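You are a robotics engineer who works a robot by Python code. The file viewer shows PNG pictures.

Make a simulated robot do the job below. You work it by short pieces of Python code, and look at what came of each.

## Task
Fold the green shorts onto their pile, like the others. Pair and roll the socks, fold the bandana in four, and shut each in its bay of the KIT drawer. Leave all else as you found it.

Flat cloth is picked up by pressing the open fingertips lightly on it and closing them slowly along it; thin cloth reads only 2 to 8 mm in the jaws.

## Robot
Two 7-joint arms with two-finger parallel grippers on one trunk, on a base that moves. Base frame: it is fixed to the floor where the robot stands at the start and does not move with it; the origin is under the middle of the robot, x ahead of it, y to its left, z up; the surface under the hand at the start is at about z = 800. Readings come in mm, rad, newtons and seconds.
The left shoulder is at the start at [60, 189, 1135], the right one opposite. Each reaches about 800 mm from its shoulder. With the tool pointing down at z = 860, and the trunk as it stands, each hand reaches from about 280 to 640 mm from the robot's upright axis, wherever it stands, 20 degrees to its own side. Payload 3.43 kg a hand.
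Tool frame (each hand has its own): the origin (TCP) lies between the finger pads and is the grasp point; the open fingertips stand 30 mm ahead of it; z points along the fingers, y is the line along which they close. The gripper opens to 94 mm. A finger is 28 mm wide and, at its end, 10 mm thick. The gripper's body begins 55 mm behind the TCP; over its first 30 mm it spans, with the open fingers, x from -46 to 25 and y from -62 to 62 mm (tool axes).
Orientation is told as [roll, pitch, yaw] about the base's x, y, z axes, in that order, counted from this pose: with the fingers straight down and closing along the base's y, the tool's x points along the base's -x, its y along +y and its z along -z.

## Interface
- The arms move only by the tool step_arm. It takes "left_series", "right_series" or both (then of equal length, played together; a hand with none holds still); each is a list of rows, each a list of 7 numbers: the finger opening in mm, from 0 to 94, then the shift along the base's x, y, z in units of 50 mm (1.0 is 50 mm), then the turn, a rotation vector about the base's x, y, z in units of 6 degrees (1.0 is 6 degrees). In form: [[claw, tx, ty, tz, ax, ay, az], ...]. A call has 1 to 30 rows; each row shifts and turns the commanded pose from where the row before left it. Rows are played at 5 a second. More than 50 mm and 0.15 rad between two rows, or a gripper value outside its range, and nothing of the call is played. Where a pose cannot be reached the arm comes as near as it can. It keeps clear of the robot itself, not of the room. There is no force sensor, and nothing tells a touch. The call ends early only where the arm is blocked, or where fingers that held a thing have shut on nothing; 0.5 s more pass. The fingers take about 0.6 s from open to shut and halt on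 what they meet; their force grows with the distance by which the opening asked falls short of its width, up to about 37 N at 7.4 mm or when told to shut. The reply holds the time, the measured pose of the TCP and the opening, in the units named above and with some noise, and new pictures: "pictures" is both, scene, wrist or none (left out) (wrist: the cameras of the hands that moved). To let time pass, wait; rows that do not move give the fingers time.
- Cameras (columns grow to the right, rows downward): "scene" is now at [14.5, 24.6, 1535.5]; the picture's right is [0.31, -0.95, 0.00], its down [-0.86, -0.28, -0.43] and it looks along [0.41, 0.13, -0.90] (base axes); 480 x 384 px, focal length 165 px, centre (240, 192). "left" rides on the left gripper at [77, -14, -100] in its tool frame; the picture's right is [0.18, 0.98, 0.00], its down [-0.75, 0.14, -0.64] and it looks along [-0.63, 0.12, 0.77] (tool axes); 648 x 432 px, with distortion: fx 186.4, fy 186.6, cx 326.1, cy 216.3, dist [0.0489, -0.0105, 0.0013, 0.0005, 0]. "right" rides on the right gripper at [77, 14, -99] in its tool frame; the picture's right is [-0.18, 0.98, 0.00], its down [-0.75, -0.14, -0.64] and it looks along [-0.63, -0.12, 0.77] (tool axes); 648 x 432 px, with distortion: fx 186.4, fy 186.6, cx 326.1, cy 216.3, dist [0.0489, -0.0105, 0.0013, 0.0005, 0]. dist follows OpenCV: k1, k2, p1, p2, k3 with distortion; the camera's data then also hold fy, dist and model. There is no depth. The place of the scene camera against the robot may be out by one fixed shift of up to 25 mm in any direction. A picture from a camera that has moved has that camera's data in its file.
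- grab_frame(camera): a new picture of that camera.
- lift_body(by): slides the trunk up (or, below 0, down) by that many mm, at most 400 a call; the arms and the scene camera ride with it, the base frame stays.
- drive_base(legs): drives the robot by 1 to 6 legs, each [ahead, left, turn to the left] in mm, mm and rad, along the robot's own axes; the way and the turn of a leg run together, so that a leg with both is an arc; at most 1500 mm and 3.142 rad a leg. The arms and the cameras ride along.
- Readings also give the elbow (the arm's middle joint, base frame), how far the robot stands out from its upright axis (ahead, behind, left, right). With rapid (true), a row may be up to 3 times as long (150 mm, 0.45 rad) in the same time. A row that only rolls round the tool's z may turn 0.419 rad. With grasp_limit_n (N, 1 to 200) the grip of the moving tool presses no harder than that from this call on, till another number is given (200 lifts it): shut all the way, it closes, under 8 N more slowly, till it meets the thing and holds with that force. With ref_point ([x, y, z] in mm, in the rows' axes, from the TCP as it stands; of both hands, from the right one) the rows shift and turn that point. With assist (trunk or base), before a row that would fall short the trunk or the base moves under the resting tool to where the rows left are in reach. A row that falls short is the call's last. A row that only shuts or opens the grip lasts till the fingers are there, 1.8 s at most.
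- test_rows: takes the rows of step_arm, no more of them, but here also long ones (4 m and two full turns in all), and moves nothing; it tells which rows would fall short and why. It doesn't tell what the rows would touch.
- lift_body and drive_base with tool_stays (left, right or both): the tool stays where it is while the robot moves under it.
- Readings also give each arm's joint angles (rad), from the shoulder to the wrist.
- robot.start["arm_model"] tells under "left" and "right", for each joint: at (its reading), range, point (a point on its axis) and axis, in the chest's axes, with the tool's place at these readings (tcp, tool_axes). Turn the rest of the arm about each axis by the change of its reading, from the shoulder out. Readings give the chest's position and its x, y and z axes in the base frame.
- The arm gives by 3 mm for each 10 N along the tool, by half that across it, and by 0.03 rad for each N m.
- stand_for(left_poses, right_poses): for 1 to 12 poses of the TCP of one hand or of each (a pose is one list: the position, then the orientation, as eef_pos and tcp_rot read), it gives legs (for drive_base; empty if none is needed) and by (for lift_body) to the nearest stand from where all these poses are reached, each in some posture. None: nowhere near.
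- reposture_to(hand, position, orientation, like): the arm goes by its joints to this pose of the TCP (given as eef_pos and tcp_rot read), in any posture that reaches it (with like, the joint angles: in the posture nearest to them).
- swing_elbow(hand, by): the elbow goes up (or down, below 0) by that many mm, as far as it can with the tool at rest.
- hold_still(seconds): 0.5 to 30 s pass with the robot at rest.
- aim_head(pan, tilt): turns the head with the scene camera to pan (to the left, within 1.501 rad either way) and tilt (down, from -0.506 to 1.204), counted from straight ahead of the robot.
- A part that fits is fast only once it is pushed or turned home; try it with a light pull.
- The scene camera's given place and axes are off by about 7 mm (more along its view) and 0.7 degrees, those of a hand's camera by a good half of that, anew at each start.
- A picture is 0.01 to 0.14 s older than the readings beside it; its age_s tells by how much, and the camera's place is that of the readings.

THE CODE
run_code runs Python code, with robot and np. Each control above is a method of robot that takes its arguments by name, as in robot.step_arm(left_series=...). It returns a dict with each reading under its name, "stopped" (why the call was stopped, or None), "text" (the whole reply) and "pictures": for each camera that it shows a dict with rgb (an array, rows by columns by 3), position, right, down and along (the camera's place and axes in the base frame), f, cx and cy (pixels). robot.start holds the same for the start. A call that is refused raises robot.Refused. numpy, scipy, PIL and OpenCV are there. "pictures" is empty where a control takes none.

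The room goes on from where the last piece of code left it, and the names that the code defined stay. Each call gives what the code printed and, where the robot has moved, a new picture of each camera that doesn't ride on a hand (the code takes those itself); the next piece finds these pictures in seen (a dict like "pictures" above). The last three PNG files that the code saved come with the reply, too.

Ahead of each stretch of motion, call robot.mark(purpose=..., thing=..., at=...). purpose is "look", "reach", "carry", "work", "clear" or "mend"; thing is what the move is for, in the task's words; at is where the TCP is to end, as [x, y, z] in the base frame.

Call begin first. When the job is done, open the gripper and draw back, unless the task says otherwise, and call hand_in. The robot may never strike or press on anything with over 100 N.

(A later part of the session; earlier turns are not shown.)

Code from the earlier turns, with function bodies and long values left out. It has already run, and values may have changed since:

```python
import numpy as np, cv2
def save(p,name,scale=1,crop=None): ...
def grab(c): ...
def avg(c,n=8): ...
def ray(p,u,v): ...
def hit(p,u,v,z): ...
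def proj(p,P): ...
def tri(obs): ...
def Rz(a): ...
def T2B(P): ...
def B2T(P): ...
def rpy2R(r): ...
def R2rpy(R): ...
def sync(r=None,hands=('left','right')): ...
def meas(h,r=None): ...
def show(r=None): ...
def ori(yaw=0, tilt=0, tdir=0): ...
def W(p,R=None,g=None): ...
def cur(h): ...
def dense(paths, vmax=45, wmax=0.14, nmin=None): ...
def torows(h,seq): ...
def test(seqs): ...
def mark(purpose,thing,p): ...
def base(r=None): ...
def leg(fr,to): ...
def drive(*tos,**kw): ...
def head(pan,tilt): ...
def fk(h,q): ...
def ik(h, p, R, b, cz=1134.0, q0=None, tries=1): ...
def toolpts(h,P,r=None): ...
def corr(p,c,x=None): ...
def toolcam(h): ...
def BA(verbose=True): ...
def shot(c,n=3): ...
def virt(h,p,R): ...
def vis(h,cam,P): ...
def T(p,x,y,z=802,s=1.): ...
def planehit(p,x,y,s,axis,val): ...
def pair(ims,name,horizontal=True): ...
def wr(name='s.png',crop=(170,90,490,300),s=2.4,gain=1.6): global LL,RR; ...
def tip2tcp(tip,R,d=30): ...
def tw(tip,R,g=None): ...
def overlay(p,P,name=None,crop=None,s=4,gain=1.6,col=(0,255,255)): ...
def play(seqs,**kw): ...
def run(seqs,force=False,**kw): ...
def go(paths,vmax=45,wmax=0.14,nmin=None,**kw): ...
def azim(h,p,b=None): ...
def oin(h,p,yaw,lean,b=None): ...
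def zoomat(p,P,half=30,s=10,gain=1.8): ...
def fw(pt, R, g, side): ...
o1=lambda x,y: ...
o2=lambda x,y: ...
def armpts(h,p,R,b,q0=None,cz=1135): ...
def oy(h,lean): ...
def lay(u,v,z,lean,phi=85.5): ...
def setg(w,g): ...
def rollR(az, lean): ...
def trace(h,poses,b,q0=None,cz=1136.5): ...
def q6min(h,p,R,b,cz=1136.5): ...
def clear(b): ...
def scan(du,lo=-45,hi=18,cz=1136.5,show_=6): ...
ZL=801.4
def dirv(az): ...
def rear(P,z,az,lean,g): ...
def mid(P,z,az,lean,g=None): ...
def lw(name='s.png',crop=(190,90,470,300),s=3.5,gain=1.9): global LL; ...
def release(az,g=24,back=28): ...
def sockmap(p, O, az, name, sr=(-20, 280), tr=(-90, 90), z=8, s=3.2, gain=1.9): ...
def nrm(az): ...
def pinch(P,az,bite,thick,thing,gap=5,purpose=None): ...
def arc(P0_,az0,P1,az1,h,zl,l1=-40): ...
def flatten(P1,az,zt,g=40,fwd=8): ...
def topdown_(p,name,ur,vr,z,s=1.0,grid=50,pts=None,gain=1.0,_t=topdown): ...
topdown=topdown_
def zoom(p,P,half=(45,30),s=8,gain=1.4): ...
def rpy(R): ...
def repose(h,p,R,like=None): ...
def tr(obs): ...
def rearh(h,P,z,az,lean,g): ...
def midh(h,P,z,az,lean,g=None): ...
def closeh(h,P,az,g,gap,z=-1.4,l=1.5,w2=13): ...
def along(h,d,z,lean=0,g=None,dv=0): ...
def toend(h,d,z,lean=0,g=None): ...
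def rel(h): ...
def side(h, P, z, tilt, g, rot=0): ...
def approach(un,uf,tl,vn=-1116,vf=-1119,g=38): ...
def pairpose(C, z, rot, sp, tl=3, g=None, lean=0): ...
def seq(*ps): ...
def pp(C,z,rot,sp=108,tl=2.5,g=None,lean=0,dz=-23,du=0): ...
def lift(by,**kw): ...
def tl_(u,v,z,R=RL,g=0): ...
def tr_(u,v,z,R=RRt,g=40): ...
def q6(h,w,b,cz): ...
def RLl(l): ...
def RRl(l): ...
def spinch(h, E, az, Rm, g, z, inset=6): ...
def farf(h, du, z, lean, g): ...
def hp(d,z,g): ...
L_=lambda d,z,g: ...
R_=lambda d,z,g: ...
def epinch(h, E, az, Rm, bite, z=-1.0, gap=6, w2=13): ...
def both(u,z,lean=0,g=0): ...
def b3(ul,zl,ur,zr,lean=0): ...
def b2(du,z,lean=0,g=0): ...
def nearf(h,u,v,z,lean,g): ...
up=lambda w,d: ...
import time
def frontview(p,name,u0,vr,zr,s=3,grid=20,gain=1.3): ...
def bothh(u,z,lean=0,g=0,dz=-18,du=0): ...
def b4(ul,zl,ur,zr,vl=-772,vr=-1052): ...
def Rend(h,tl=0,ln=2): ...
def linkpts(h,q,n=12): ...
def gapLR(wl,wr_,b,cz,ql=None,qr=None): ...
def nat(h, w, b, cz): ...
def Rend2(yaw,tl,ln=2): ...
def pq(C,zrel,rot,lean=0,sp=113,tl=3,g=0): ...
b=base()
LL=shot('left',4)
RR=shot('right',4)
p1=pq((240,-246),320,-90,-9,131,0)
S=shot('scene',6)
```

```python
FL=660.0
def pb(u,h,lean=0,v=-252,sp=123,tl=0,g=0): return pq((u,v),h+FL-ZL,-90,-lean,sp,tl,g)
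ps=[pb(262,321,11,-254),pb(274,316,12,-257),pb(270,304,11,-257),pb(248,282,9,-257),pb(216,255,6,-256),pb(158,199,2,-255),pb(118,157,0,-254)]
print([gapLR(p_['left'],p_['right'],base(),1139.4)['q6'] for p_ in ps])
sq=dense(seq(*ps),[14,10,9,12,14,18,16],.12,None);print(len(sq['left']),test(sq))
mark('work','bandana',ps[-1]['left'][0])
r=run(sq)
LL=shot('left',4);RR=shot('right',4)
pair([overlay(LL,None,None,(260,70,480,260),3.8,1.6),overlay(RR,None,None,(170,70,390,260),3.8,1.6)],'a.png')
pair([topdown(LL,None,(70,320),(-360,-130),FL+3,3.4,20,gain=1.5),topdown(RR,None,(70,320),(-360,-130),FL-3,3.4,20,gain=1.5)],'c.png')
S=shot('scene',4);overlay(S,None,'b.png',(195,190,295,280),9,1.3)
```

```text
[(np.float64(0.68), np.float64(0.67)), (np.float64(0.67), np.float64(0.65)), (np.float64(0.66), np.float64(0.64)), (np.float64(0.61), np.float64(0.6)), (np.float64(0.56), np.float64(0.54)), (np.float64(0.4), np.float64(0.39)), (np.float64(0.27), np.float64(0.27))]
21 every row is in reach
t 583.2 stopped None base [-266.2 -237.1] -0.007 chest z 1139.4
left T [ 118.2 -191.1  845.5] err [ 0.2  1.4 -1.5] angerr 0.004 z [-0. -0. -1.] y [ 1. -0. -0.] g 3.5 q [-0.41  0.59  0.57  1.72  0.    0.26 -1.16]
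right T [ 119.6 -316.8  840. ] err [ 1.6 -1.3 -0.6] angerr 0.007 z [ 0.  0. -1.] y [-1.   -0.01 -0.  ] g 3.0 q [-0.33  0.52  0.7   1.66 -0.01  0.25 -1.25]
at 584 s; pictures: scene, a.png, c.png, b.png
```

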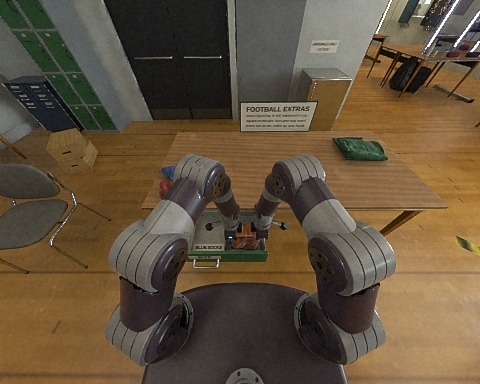

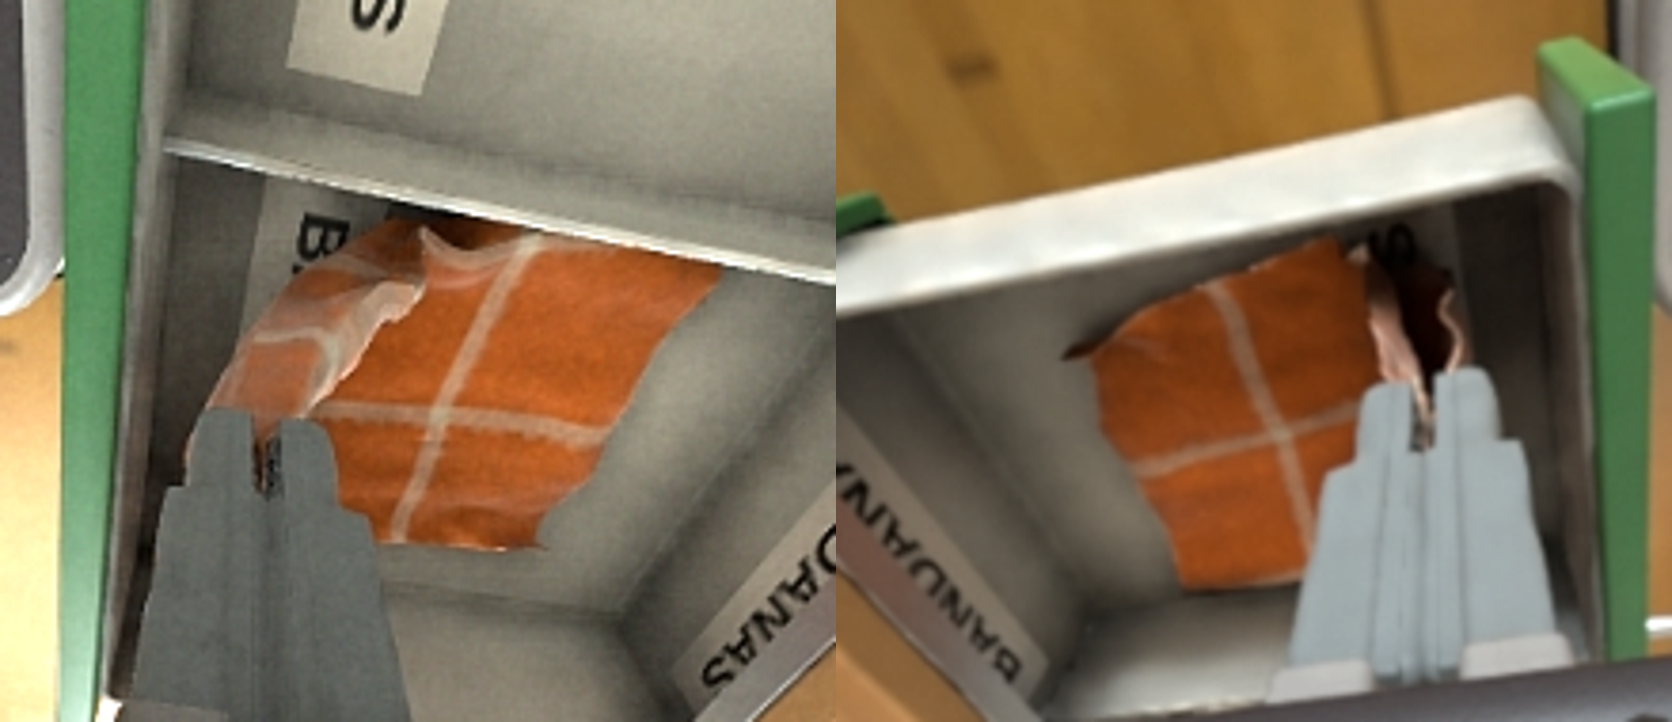

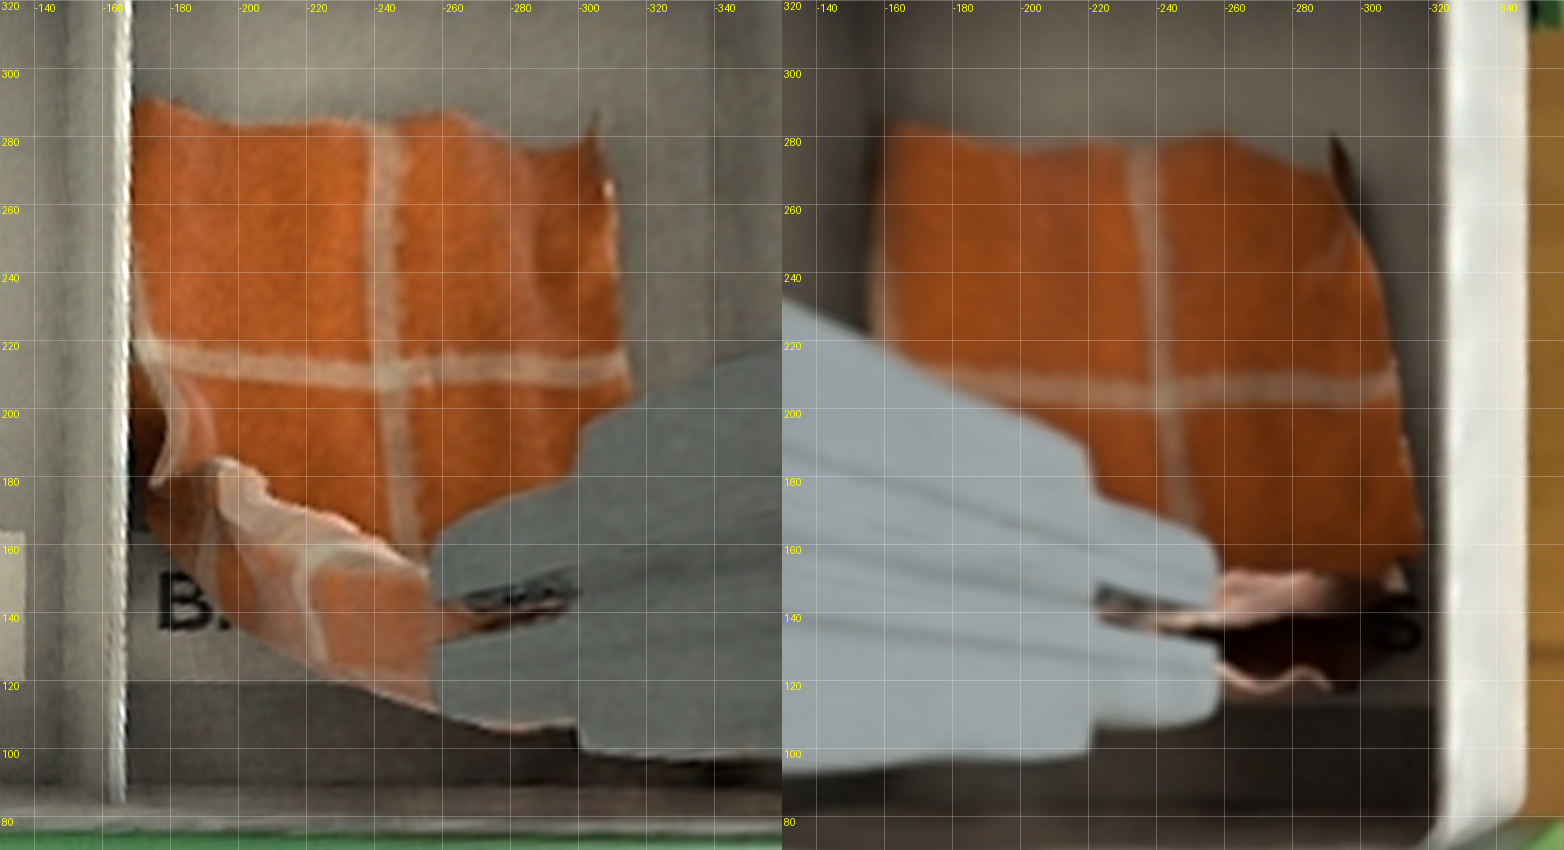

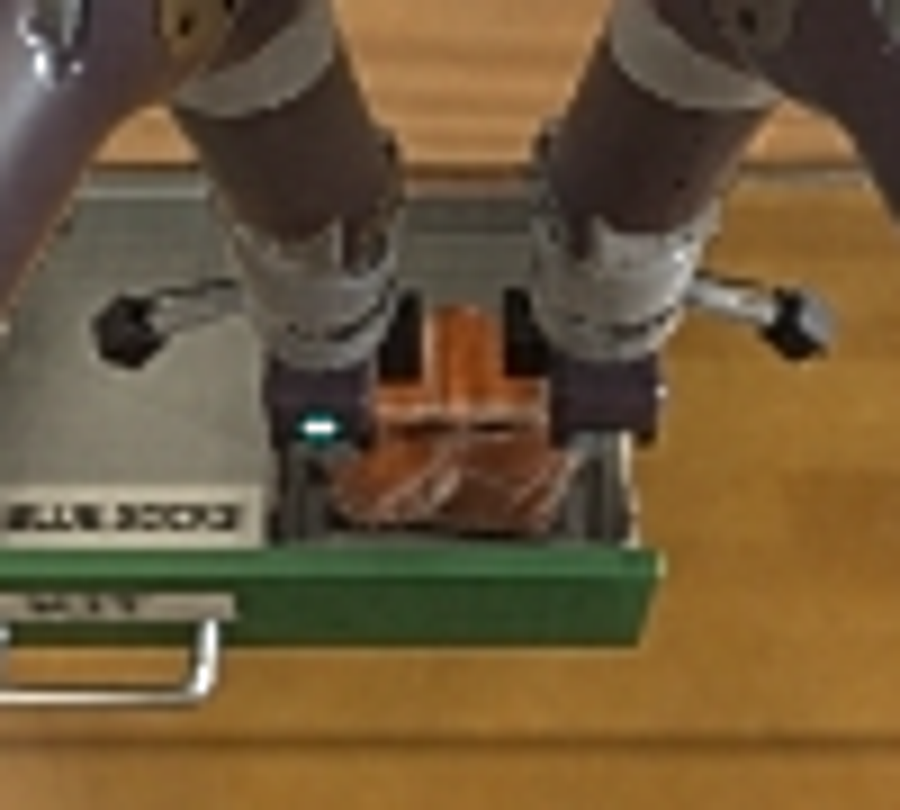

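```python
def corners(w):
    p,R,g=w
    return np.array([p+R@np.array([x,y,z]) for x in (-46,25) for y in (-62,62) for z in (-55,-70,-85)])
def clear(w):
    C=corners(w)
    # sample the body box edges
    p,R,g=w;P=np.array([p+R@np.array([x,y,z]) for x in (-46,25) for y in np.linspace(-62,62,9) for z in np.linspace(-55,-85,7)])
    rail=np.min(np.where(P[:,2]>752,303-P[:,0],99));wall=np.min(np.where(P[:,2]<754,P[:,1]+343,99));div=np.min(np.where(P[:,2]<732,-152-P[:,1],99));front=np.min(np.where(P[:,2]<762,P[:,0]-90,99))
    return [round(float(x)) for x in (rail,wall,div,front)]
for bu in (-266,-320):
  for lean in (10,14,18,22):
    p_=pb(252,11,lean,-247,120,-2)
    print(bu,lean,gapLR(p_['left'],p_['right'],(bu,-237,-.007),1139.4),clear(p_['left']),clear(p_['right']))
```

```text
-266 10 {'e': (np.float64(0.0), np.float64(0.0)), 'q6': (np.float64(0.27), np.float64(0.27)), 'q7': (np.float64(-0.91), np.float64(-0.97)), 'ff': 104, 'fh': 104, 'hf': 104, 'hh': 104} [4, 99, 99, 83] [4, 14, 99, 82]
-266 14 {'e': (np.float64(0.0), np.float64(0.0)), 'q6': (np.float64(0.22), np.float64(0.22)), 'q7': (np.float64(-0.7), np.float64(-0.78)), 'ff': 104, 'fh': 104, 'hf': 104, 'hh': 104} [11, 99, 99, 76] [11, 14, 99, 74]
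-266 18 {'e': (np.float64(0.0), np.float64(0.0)), 'q6': (np.float64(-0.15), np.float64(-0.15)), 'q7': (np.float64(-2.38), np.float64(-2.31)), 'ff': 104, 'fh': 104, 'hf': 104, 'hh': 104} [18, 99, 84, 67] [18, 14, 99, 67]
-266 22 {'e': (np.float64(0.0), np.float64(0.0)), 'q6': (np.float64(-0.24), np.float64(-0.23)), 'q7': (np.float64(-2.01), np.float64(-1.99)), 'ff': 104, 'fh': 104, 'hf': 104, 'hh': 104} [25, 99, 13, 61] [25, 14, 99, 61]
-320 10 {'e': (np.float64(0.0), np.float64(0.0)), 'q6': (np.float64(0.45), np.float64(0.45)), 'q7': (np.float64(-1.1), np.float64(-1.15)), 'ff': 104, 'fh': 104, 'hf': 104, 'hh': 104} [4, 99, 99, 83] [4, 14, 99, 82]
-320 14 {'e': (np.float64(0.0), np.float64(0.0)), 'q6': (np.float64(0.33), np.float64(0.34)), 'q7': (np.float64(-0.96), np.float64(-1.01)), 'ff': 104, 'fh': 104, 'hf': 104, 'hh': 104} [11, 99, 99, 76] [11, 14, 99, 74]
-320 18 {'e': (np.float64(0.0), np.float64(0.0)), 'q6': (np.float64(0.26), np.float64(0.26)), 'q7': (np.float64(-0.75), np.float64(-0.83)), 'ff': 104, 'fh': 104, 'hf': 104, 'hh': 104} [18, 99, 84, 67] [18, 14, 99, 67]
-320 22 {'e': (np.float64(0.0), np.float64(0.0)), 'q6': (np.float64(-0.15), np.float64(-0.14)), 'q7': (np.float64(-2.88), np.float64(-2.82)), 'ff': 104, 'fh': 104, 'hf': 104, 'hh': 104} [25, 99, 13, 61] [25, 14, 99, 61]
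at 584 s; pictures: none, as the robot has not moved
```

```python
def pb2(u,h,lean=0,v=-238,sp=120,g=0,dr=-7):
    o=pb(u,h,lean,v,sp,0,g);o['right']=up(o['right'],[dr,0,0]);return o
ps=[pb2(112,141,0,-250,121,dr=-2),pb2(123,127,0,-246,120,dr=-4),pb2(166,98,1,-242),pb2(212,56,5,-239),pb2(243,25,11),pb2(254,12,14)]
for p_ in ps: print(gapLR(p_['left'],p_['right'],base(),1139.4),clear(p_['left']),clear(p_['right']))
sq=dense(seq(*ps),[12,12,16,18,13,7],.12,None);print(len(sq['left']),test(sq))
```

```text
{'e': (np.float64(0.0), np.float64(0.0)), 'q6': (np.float64(0.23), np.float64(0.22)), 'q7': (np.float64(-1.16), np.float64(-1.22)), 'ff': 121, 'fh': 121, 'hf': 121, 'hh': 121} [129, 99, 99, 99] [131, 99, 99, 99]
{'e': (np.float64(0.0), np.float64(0.0)), 'q6': (np.float64(0.23), np.float64(0.23)), 'q7': (np.float64(-1.19), np.float64(-1.22)), 'ff': 120, 'fh': 120, 'hf': 120, 'hh': 120} [118, 99, 99, 99] [122, 99, 99, 99]
{'e': (np.float64(0.0), np.float64(0.0)), 'q6': (np.float64(0.27), np.float64(0.27)), 'q7': (np.float64(-1.21), np.float64(-1.22)), 'ff': 120, 'fh': 120, 'hf': 120, 'hh': 120} [76, 99, 99, 99] [83, 99, 99, 99]
{'e': (np.float64(0.0), np.float64(0.0)), 'q6': (np.float64(0.25), np.float64(0.26)), 'q7': (np.float64(-1.16), np.float64(-1.15)), 'ff': 120, 'fh': 120, 'hf': 120, 'hh': 120} [37, 99, 99, 99] [44, 99, 99, 99]
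{'e': (np.float64(0.0), np.float64(0.0)), 'q6': (np.float64(0.18), np.float64(0.19)), 'q7': (np.float64(-0.95), np.float64(-0.96)), 'ff': 120, 'fh': 120, 'hf': 120, 'hh': 120} [15, 99, 99, 75] [22, 20, 99, 67]
{'e': (np.float64(1.6), np.float64(0.1)), 'q6': (np.float64(-0.07), np.float64(-0.08)), 'q7': (np.float64(-2.98), np.float64(-2.98)), 'ff': 121, 'fh': 121, 'hf': 121, 'hh': 121} [9, 99, 99, 78] [16, 20, 99, 70]
19 every row is in reach
at 584 s; pictures: scene
```

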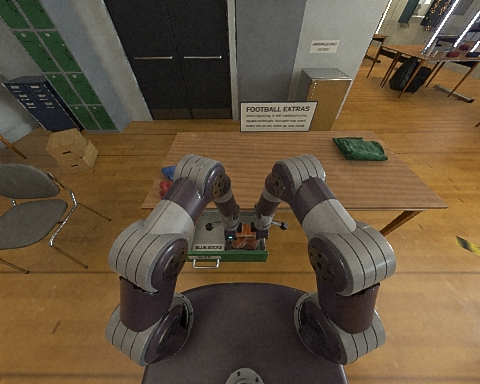

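```python
ps=[pb2(112,141,0,-250,121,dr=-2),pb2(123,127,0,-246,120,dr=-4),pb2(166,98,1,-242),pb2(212,56,5,-239),pb2(242,25,10),pb2(253,12,12)]
sq=dense(seq(*ps),[12,12,16,18,13,7],.12,None);print(len(sq['left']),test(sq))
mark('work','bandana',ps[-1]['left'][0])
r=run(sq)
LL=shot('left',4);RR=shot('right',4)
pair([overlay(LL,None,None,(170,90,410,280),3.6,1.8),overlay(RR,None,None,(240,90,480,280),3.6,1.8)],'a.png')
pair([topdown(LL,None,(80,320),(-300,-130),FL+5,3.6,20,gain=1.8),topdown(RR,None,(80,320),(-360,-190),FL-1,3.6,20,gain=1.8)],'c.png')
S=shot('scene',4);overlay(S,None,'b.png',(195,190,295,280),9,1.4)
```

```text
19 every row is in reach
t 587.8 stopped None base [-266.2 -237.1] -0.007 chest z 1139.5
left T [ 248.1 -176.9  700.6] err [ 1.4  1.1 -0.7] angerr 0.007 z [ 0.2  -0.   -0.98] y [ 0.98 -0.    0.2 ] g 3.5 q [-0.3   1.2   0.51  1.07 -0.33  0.18 -0.96]
right T [ 241.8 -299.5  694.4] err [ 2.  -1.5 -0.5] angerr 0.002 z [ 0.21  0.   -0.98] y [-0.98 -0.   -0.21] g 3.0 q [-0.31  1.16  0.63  0.98 -0.35  0.18 -0.92]
at 588 s; pictures: scene, a.png, c.png, b.png
```

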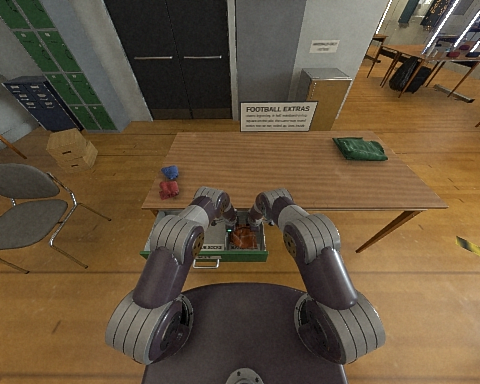

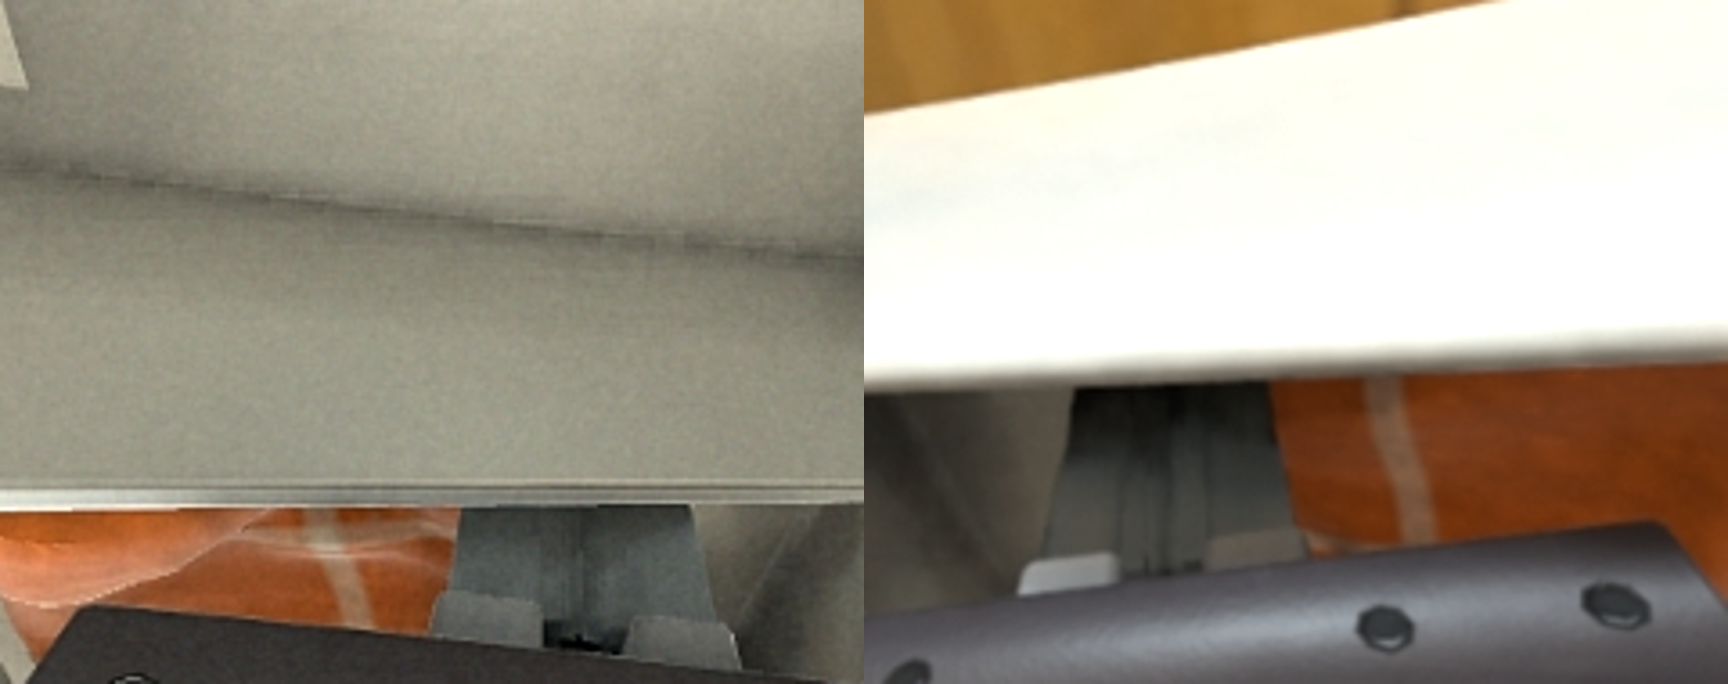

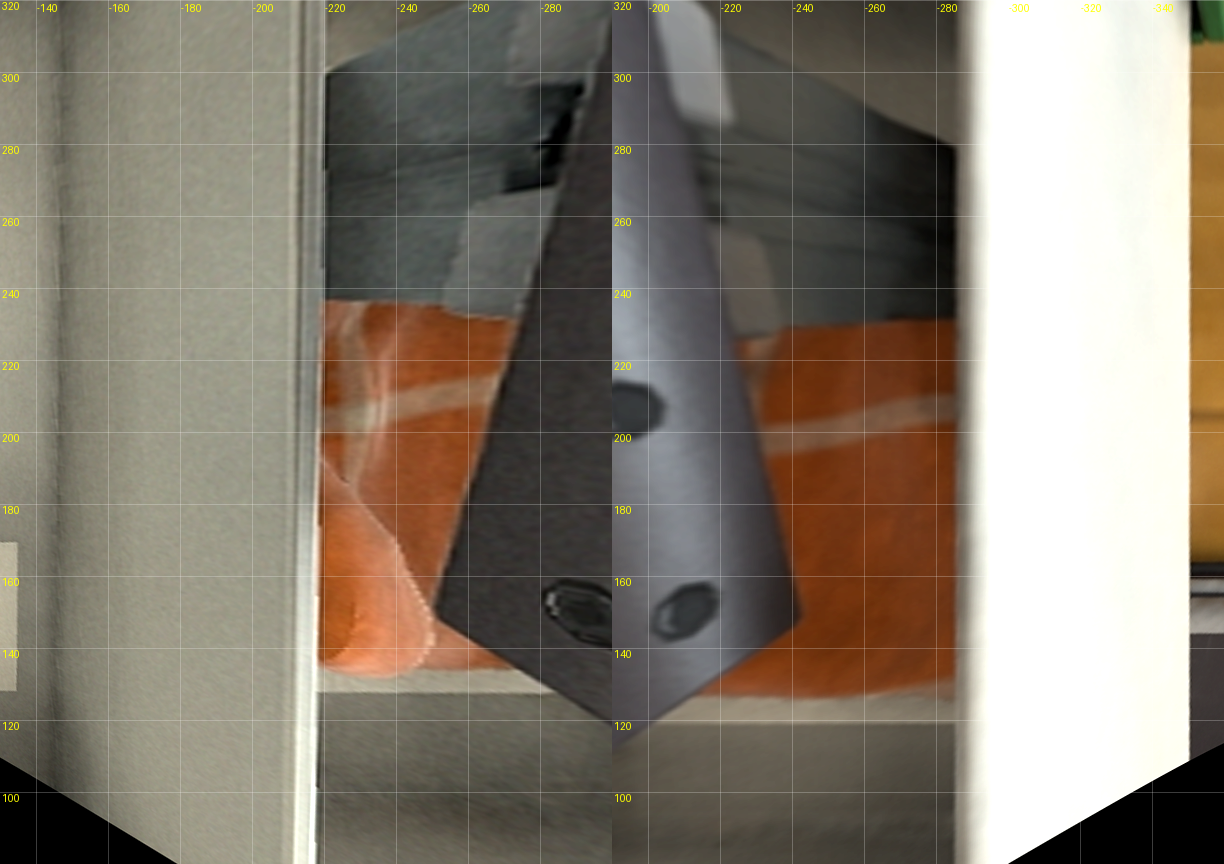

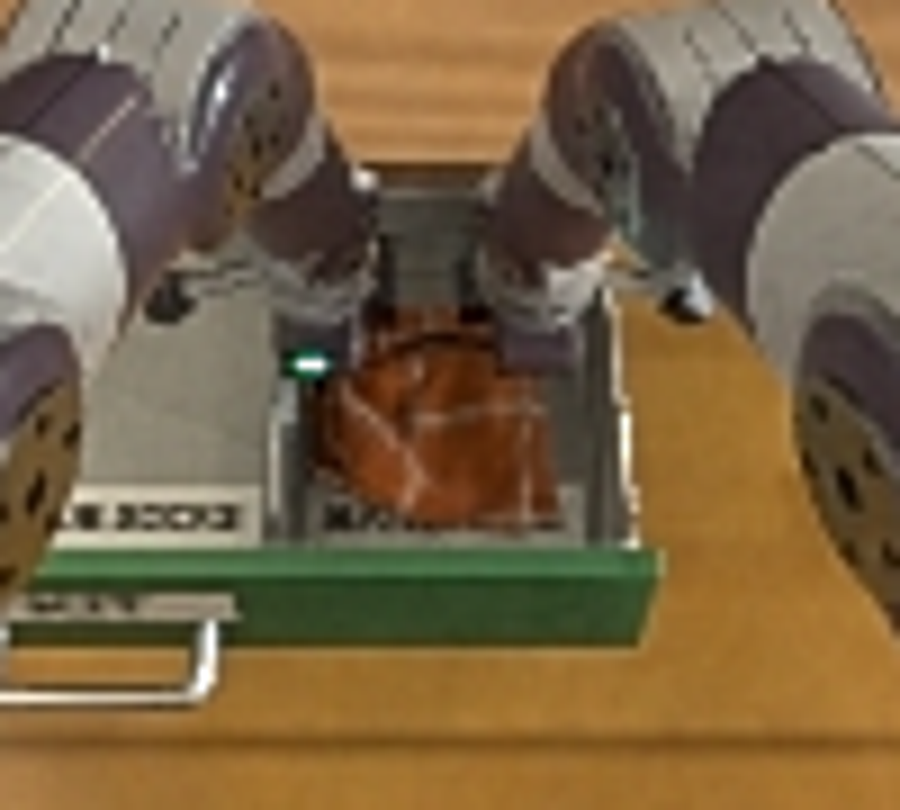

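```python
ps=[pb2(254,12,12,-238,116),pb2(260,15,12,-238,116,g=30),pb2(254,50,10,-238,118,g=32),pb2(222,150,2,-244,150,g=32)]
for p_ in ps: print(gapLR(p_['left'],p_['right'],base(),1139.4),clear(p_['left']),clear(p_['right']))
sq=dense(seq(*ps),[12,12,14,26],.12,[1,3,1,1]);print(len(sq['left']),test(sq))
mark('clear','bandana',ps[-1]['left'][0])
r=run(sq)
LL=shot('left',4);RR=shot('right',4)
pair([overlay(LL,None,None,(200,110,420,280),3.9,1.8),overlay(RR,None,None,(230,110,450,280),3.9,1.8)],'a.png')
pair([topdown(LL,None,(80,320),(-350,-130),FL+8,3.6,20,gain=1.8),topdown(RR,None,(80,320),(-350,-130),FL+2,3.6,20,gain=1.8)],'c.png')
S=shot('scene',4);overlay(S,None,'b.png',(205,200,285,270),11,1.5)
```

```text
{'e': (np.float64(0.0), np.float64(0.0)), 'q6': (np.float64(0.19), np.float64(0.2)), 'q7': (np.float64(-0.94), np.float64(-0.94)), 'ff': 116, 'fh': 116, 'hf': 116, 'hh': 116} [6, 99, 99, 82] [13, 22, 99, 73]
{'e': (np.float64(0.0), np.float64(0.0)), 'q6': (np.float64(0.2), np.float64(0.21)), 'q7': (np.float64(-0.97), np.float64(-0.97)), 'ff': 116, 'fh': 116, 'hf': 116, 'hh': 116} [0, 99, 99, 89] [7, 22, 99, 81]
{'e': (np.float64(0.0), np.float64(0.0)), 'q6': (np.float64(0.25), np.float64(0.26)), 'q7': (np.float64(-1.08), np.float64(-1.07)), 'ff': 118, 'fh': 118, 'hf': 118, 'hh': 118} [3, 99, 99, 99] [10, 99, 99, 99]
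{'e': (np.float64(0.0), np.float64(0.0)), 'q6': (np.float64(0.47), np.float64(0.47)), 'q7': (np.float64(-1.28), np.float64(-1.3)), 'ff': 150, 'fh': 150, 'hf': 150, 'hh': 150} [22, 99, 99, 99] [29, 99, 99, 99]
12 every row is in reach
t 590.8 stopped None base [-266.2 -237.1] -0.007 chest z 1139.4
left T [ 222.7 -167.8  838.8] err [ 1.7  1.2 -1.2] angerr 0.005 z [ 0.03 -0.   -1.  ] y [ 1.   -0.    0.03] g 30.2 q [-0.27  0.81  0.43  1.4  -0.02  0.46 -1.28]
right T [ 216.1 -321.1  832.5] err [ 2.2 -2.1 -1.1] angerr 0.005 z [ 0.04  0.   -1.  ] y [-1.   -0.   -0.04] g 32.9 q [-0.25  0.76  0.54  1.37 -0.02  0.43 -1.3 ]
at 591 s; pictures: scene, a.png, c.png, b.png
```

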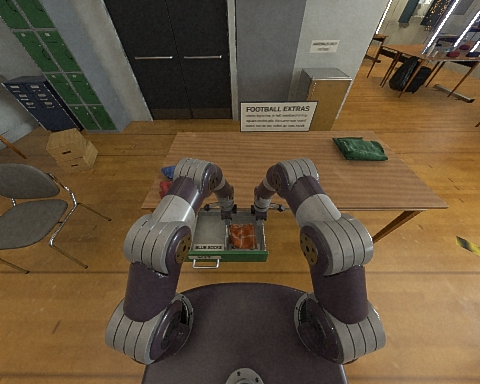

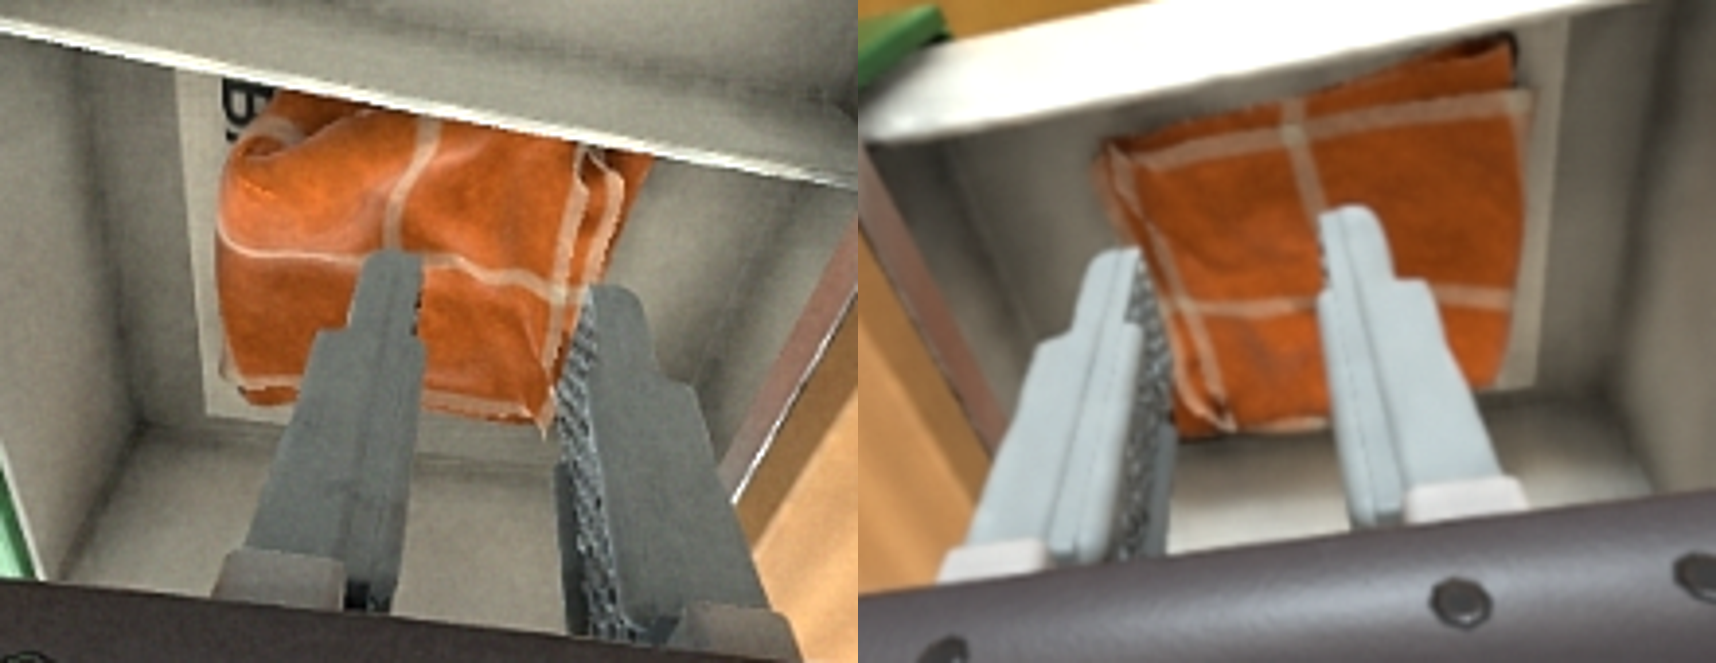

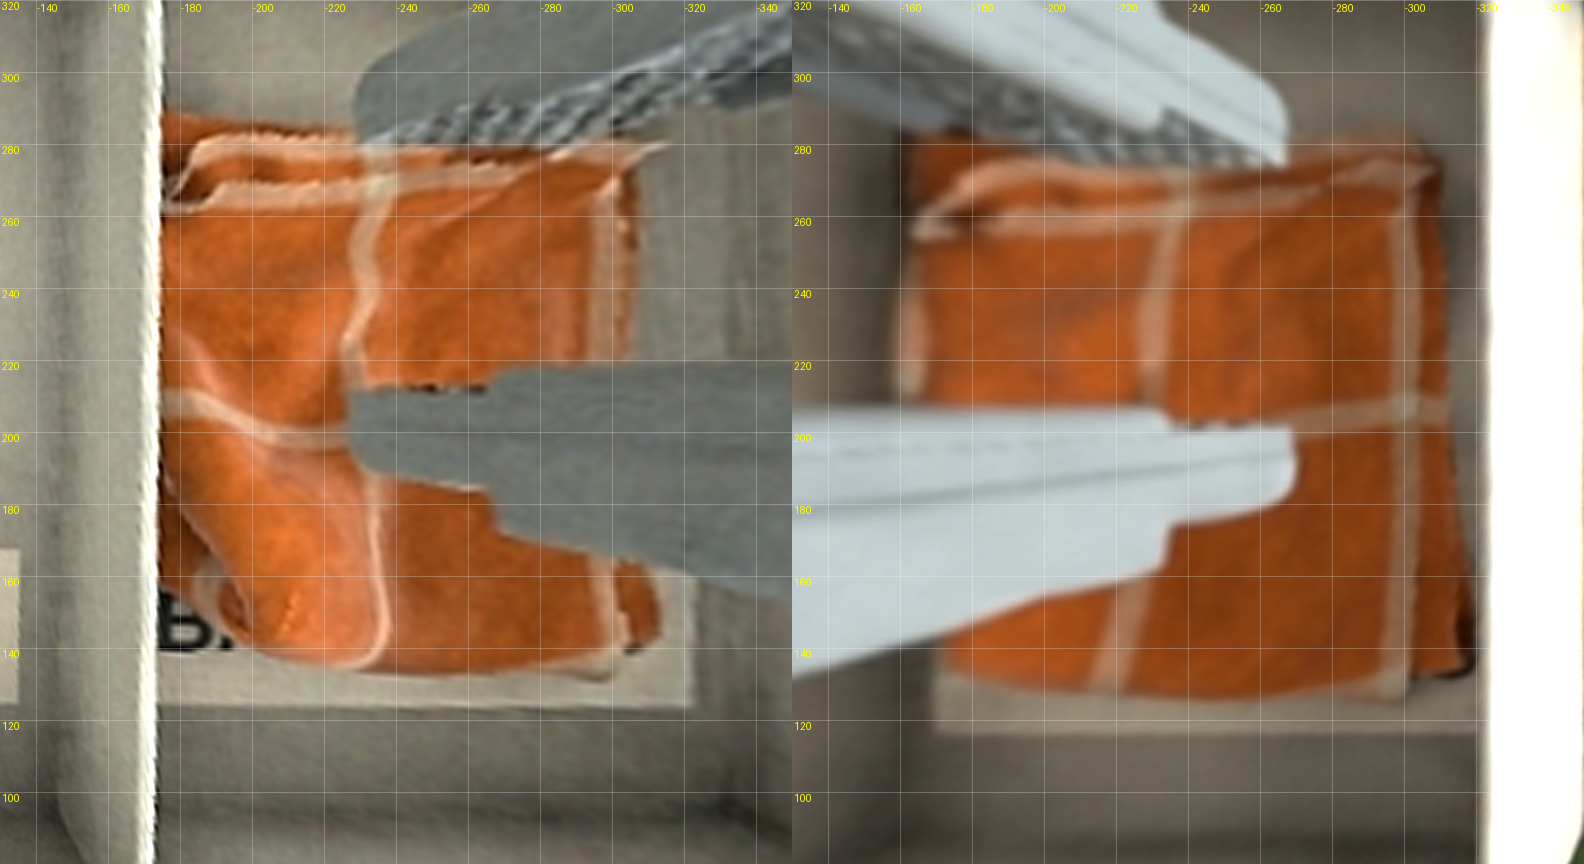

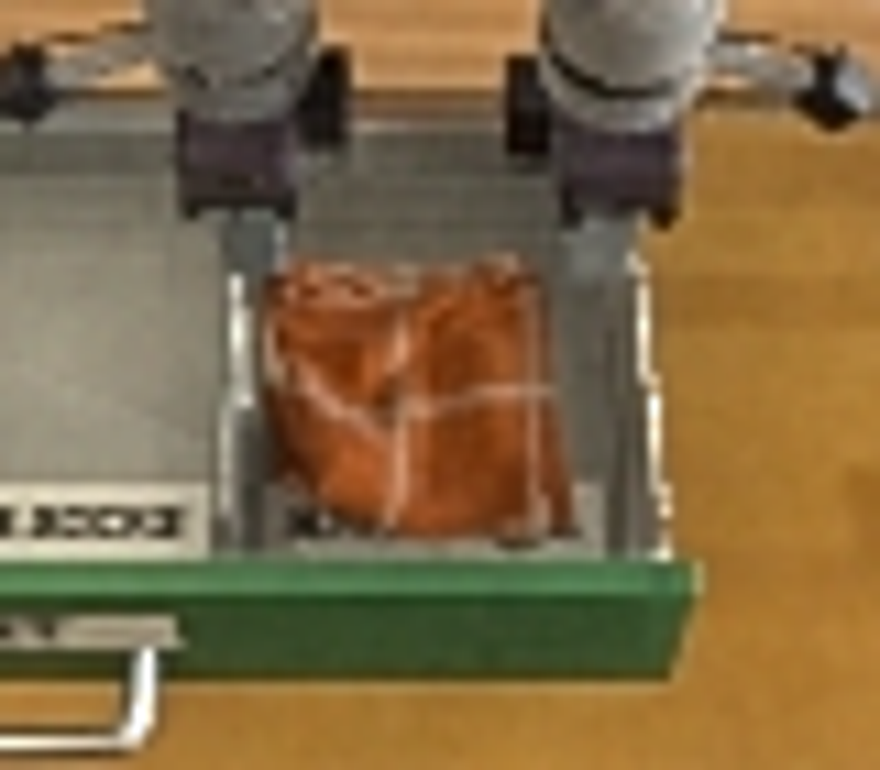

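```python
Rp=ori(-90,0,0)
wp=[tw([172,-196,FL+55],Rp,16),tw([165,-194,FL+20],Rp,14),tw([164,-193,FL+6],Rp,14)]
print([clear(w) for w in wp],[np.round(ik('left',w[0],w[1],base(),1139.4)[1][5],2) for w in wp])
rw=tr_(225,-370,25,RRl(0),32)
mark('work','bandana',wp[-1][0])
r=go({'left':wp,'right':[rw]*3},vmax=[28,14,7])
r=go({'left':[tw([166,-194,FL+40],Rp,14),tw([205,-160,FL+170],ori(-80,0,0),40)]},vmax=[17,32])
LL=shot('left',4);RR=shot('right',4)
pair([overlay(LL,None,None,(200,110,420,280),3.9,1.8),overlay(RR,None,None,(230,130,450,300),3.9,1.8)],'a.png')
S=shot('scene',4);overlay(S,None,'b.png',(205,200,285,270),11,1.5)
```

```text
[[69, 99, 99, 99], [76, 99, 99, 99], [77, 99, 99, 12]] [np.float64(0.29), np.float64(0.25), np.float64(0.24)]
t 593.3 stopped None base [-266.2 -237.1] -0.007 chest z 1139.4
left T [ 165.4 -192.   695.2] err [ 1.4  1.  -0.8] angerr 0.008 z [-0.    0.01 -1.  ] y [ 1. -0. -0.] g 13.2 q [-0.37  1.14  0.52  1.24 -0.02  0.24 -1.19]
right T [ 226.5 -372.3  848.5] err [ 1.5 -2.3 -1.5] angerr 0.008 z [ 0.01 -0.   -1.  ] y [-1.   -0.   -0.01] g 32.9 q [-0.13  0.74  0.52  1.36 -0.01  0.51 -1.44]
t 595.5 stopped None base [-266.2 -237.1] -0.007 chest z 1139.4
left T [ 206.4 -158.9  859.1] err [ 1.4  1.1 -0.9] angerr 0.004 z [-0. -0. -1.] y [ 0.98  0.17 -0.  ] g 40.2 q [-0.26  0.73  0.45  1.47  0.    0.5  -1.14]
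right T [ 226.7 -372.2  848.4] err [ 1.7 -2.2 -1.6] angerr 0.008 z [ 0.01 -0.   -1.  ] y [-1.   -0.   -0.01] g 32.9 q [-0.13  0.74  0.52  1.36 -0.01  0.51 -1.44]
at 596 s; pictures: scene, a.png, b.png
```

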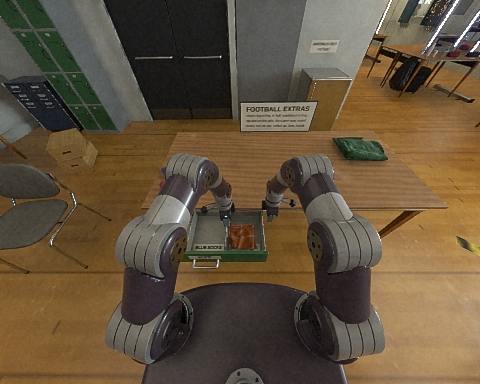

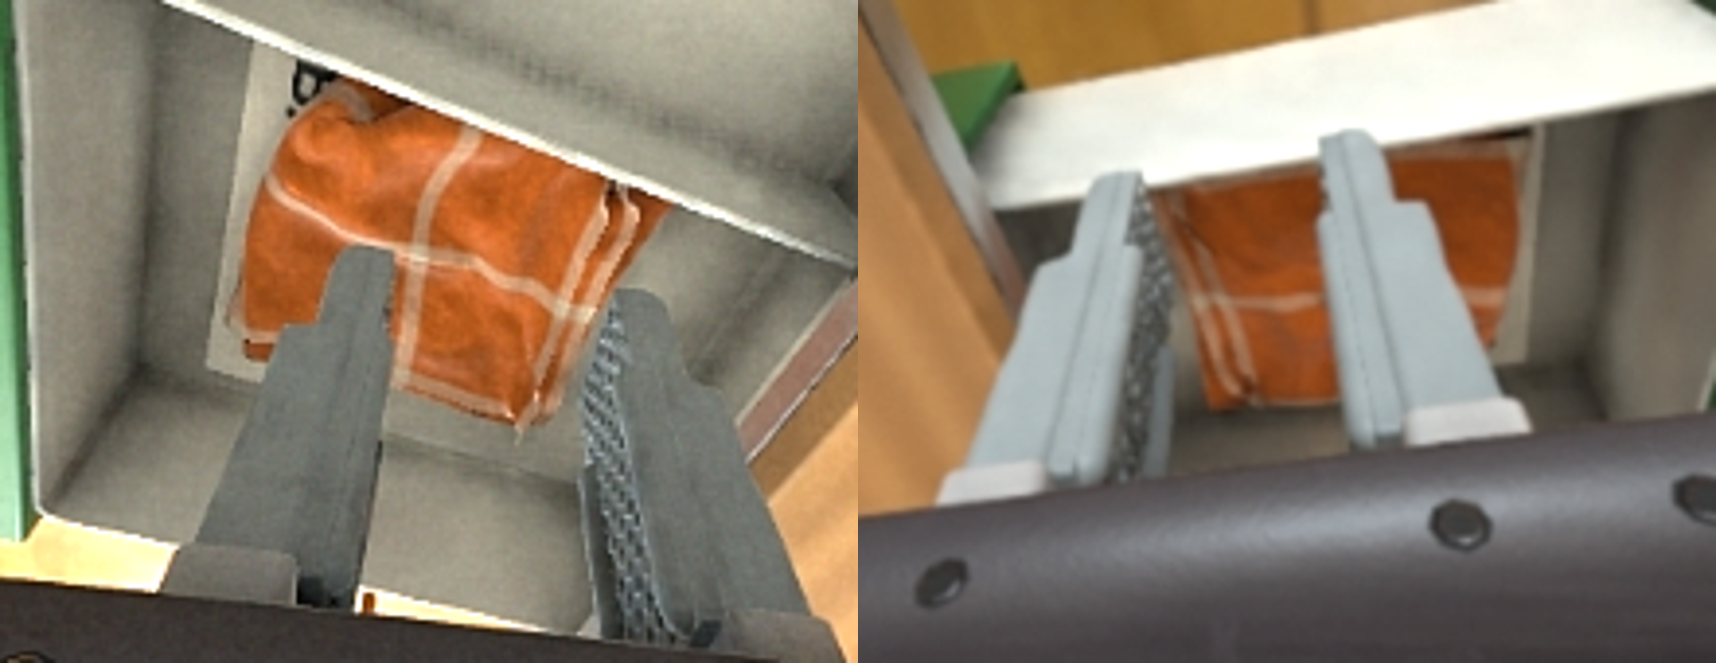

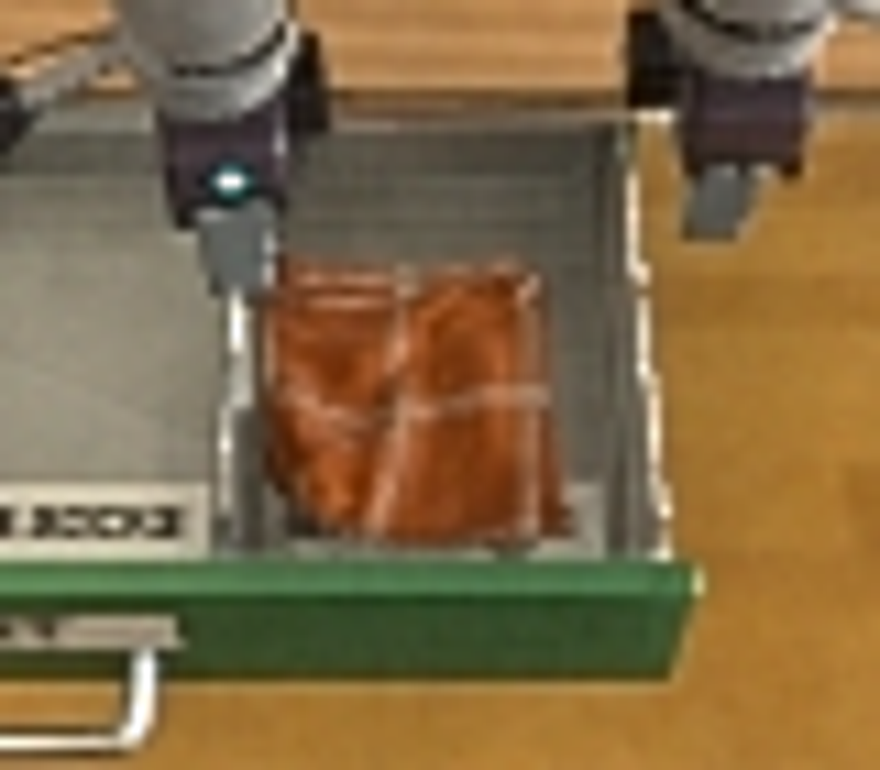

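```python
S=shot('scene',4)
overlay(S,None,'a.png',(0,130,240,300),5,1.3)
for n,xy,z in (('foot1',(87,268),0),('foot2',(112,222),0),('seat',(68,208),450),('seat2',(55,225),450)):
    print(n,T(S,*xy,z))
```

```text
foot1 [ 231.5 1151.7    0. ]
foot2 [ 701.7 1165.4   -0. ]
seat [ 567.6 1191.   450. ]
seat2 [ 410.1 1182.7  450. ]
at 596 s; pictures: a.png
```

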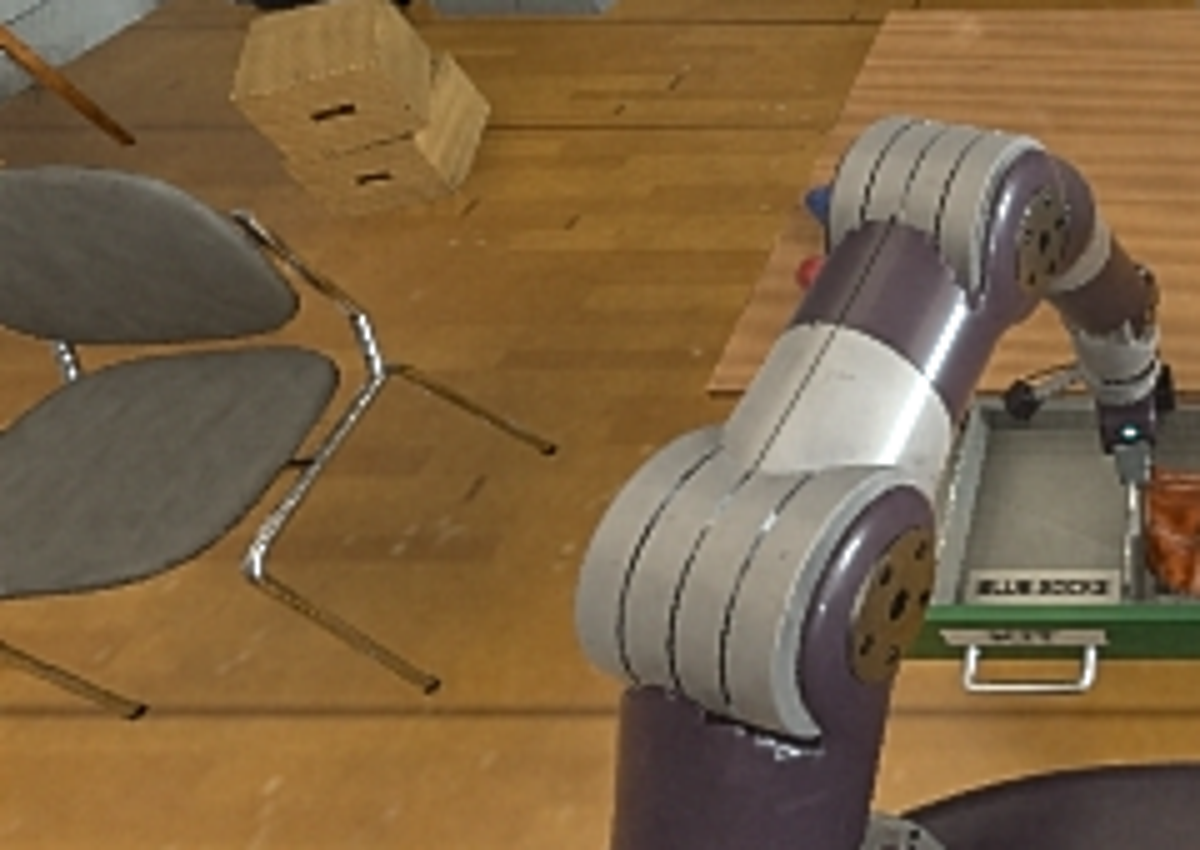

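```python
b=base()
pl=tl_(b[0]+410,b[1]+170,125,ori(-30,0,0),70);pr=tr_(b[0]+440,b[1]-170,125,ori(50,0,0),70)
sq=dense({'left':[pl],'right':[pr]},35,.14);print(len(sq['left']),test(sq))
mark('reach','red socks',[440,190,900])
r=run(sq)
r=drive((70,195,0))
S=shot('scene',8)
topdown(S,'a.png',(320,700),(60,360),815,3,20,gain=1.4)
overlay(S,None,'b.png',(190,170,290,270),9,1.3)
```

```text
7 every row is in reach
t 598.0 stopped None base [-266.2 -237.1] -0.007 chest z 1139.5
left T [144.6 -65.9 955.5] err [ 0.8  1.1 -0.9] angerr 0.007 z [-0.01 -0.01 -1.  ] y [ 0.5   0.87 -0.01] g 70.2 q [-0.04  0.31  0.48  1.83  0.01  0.52 -0.48]
right T [ 175.4 -409.1  948.7] err [ 1.6 -2.  -1.3] angerr 0.004 z [-0. -0. -1.] y [-0.77  0.64  0.  ] g 69.9 q [-0.05  0.37  0.52  1.66 -0.    0.59 -0.83]
t 601.6 stopped None base [ 77.7 188.9] 0.017 chest z 1139.4
left T [485.7 364.8 955.3] err [0. 0. 0.] angerr 0.0 z [-0.01 -0.01 -1.  ] y [ 0.49  0.87 -0.01] g 70.2 q [-0.04  0.31  0.48  1.83  0.01  0.52 -0.48]
right T [521.4  22.7 948.4] err [0. 0. 0.] angerr 0.0 z [-0. -0. -1.] y [-0.78  0.63  0.  ] g 69.9 q [-0.05  0.37  0.52  1.66 -0.    0.59 -0.83]
at 602 s; pictures: scene, a.png, b.png
```

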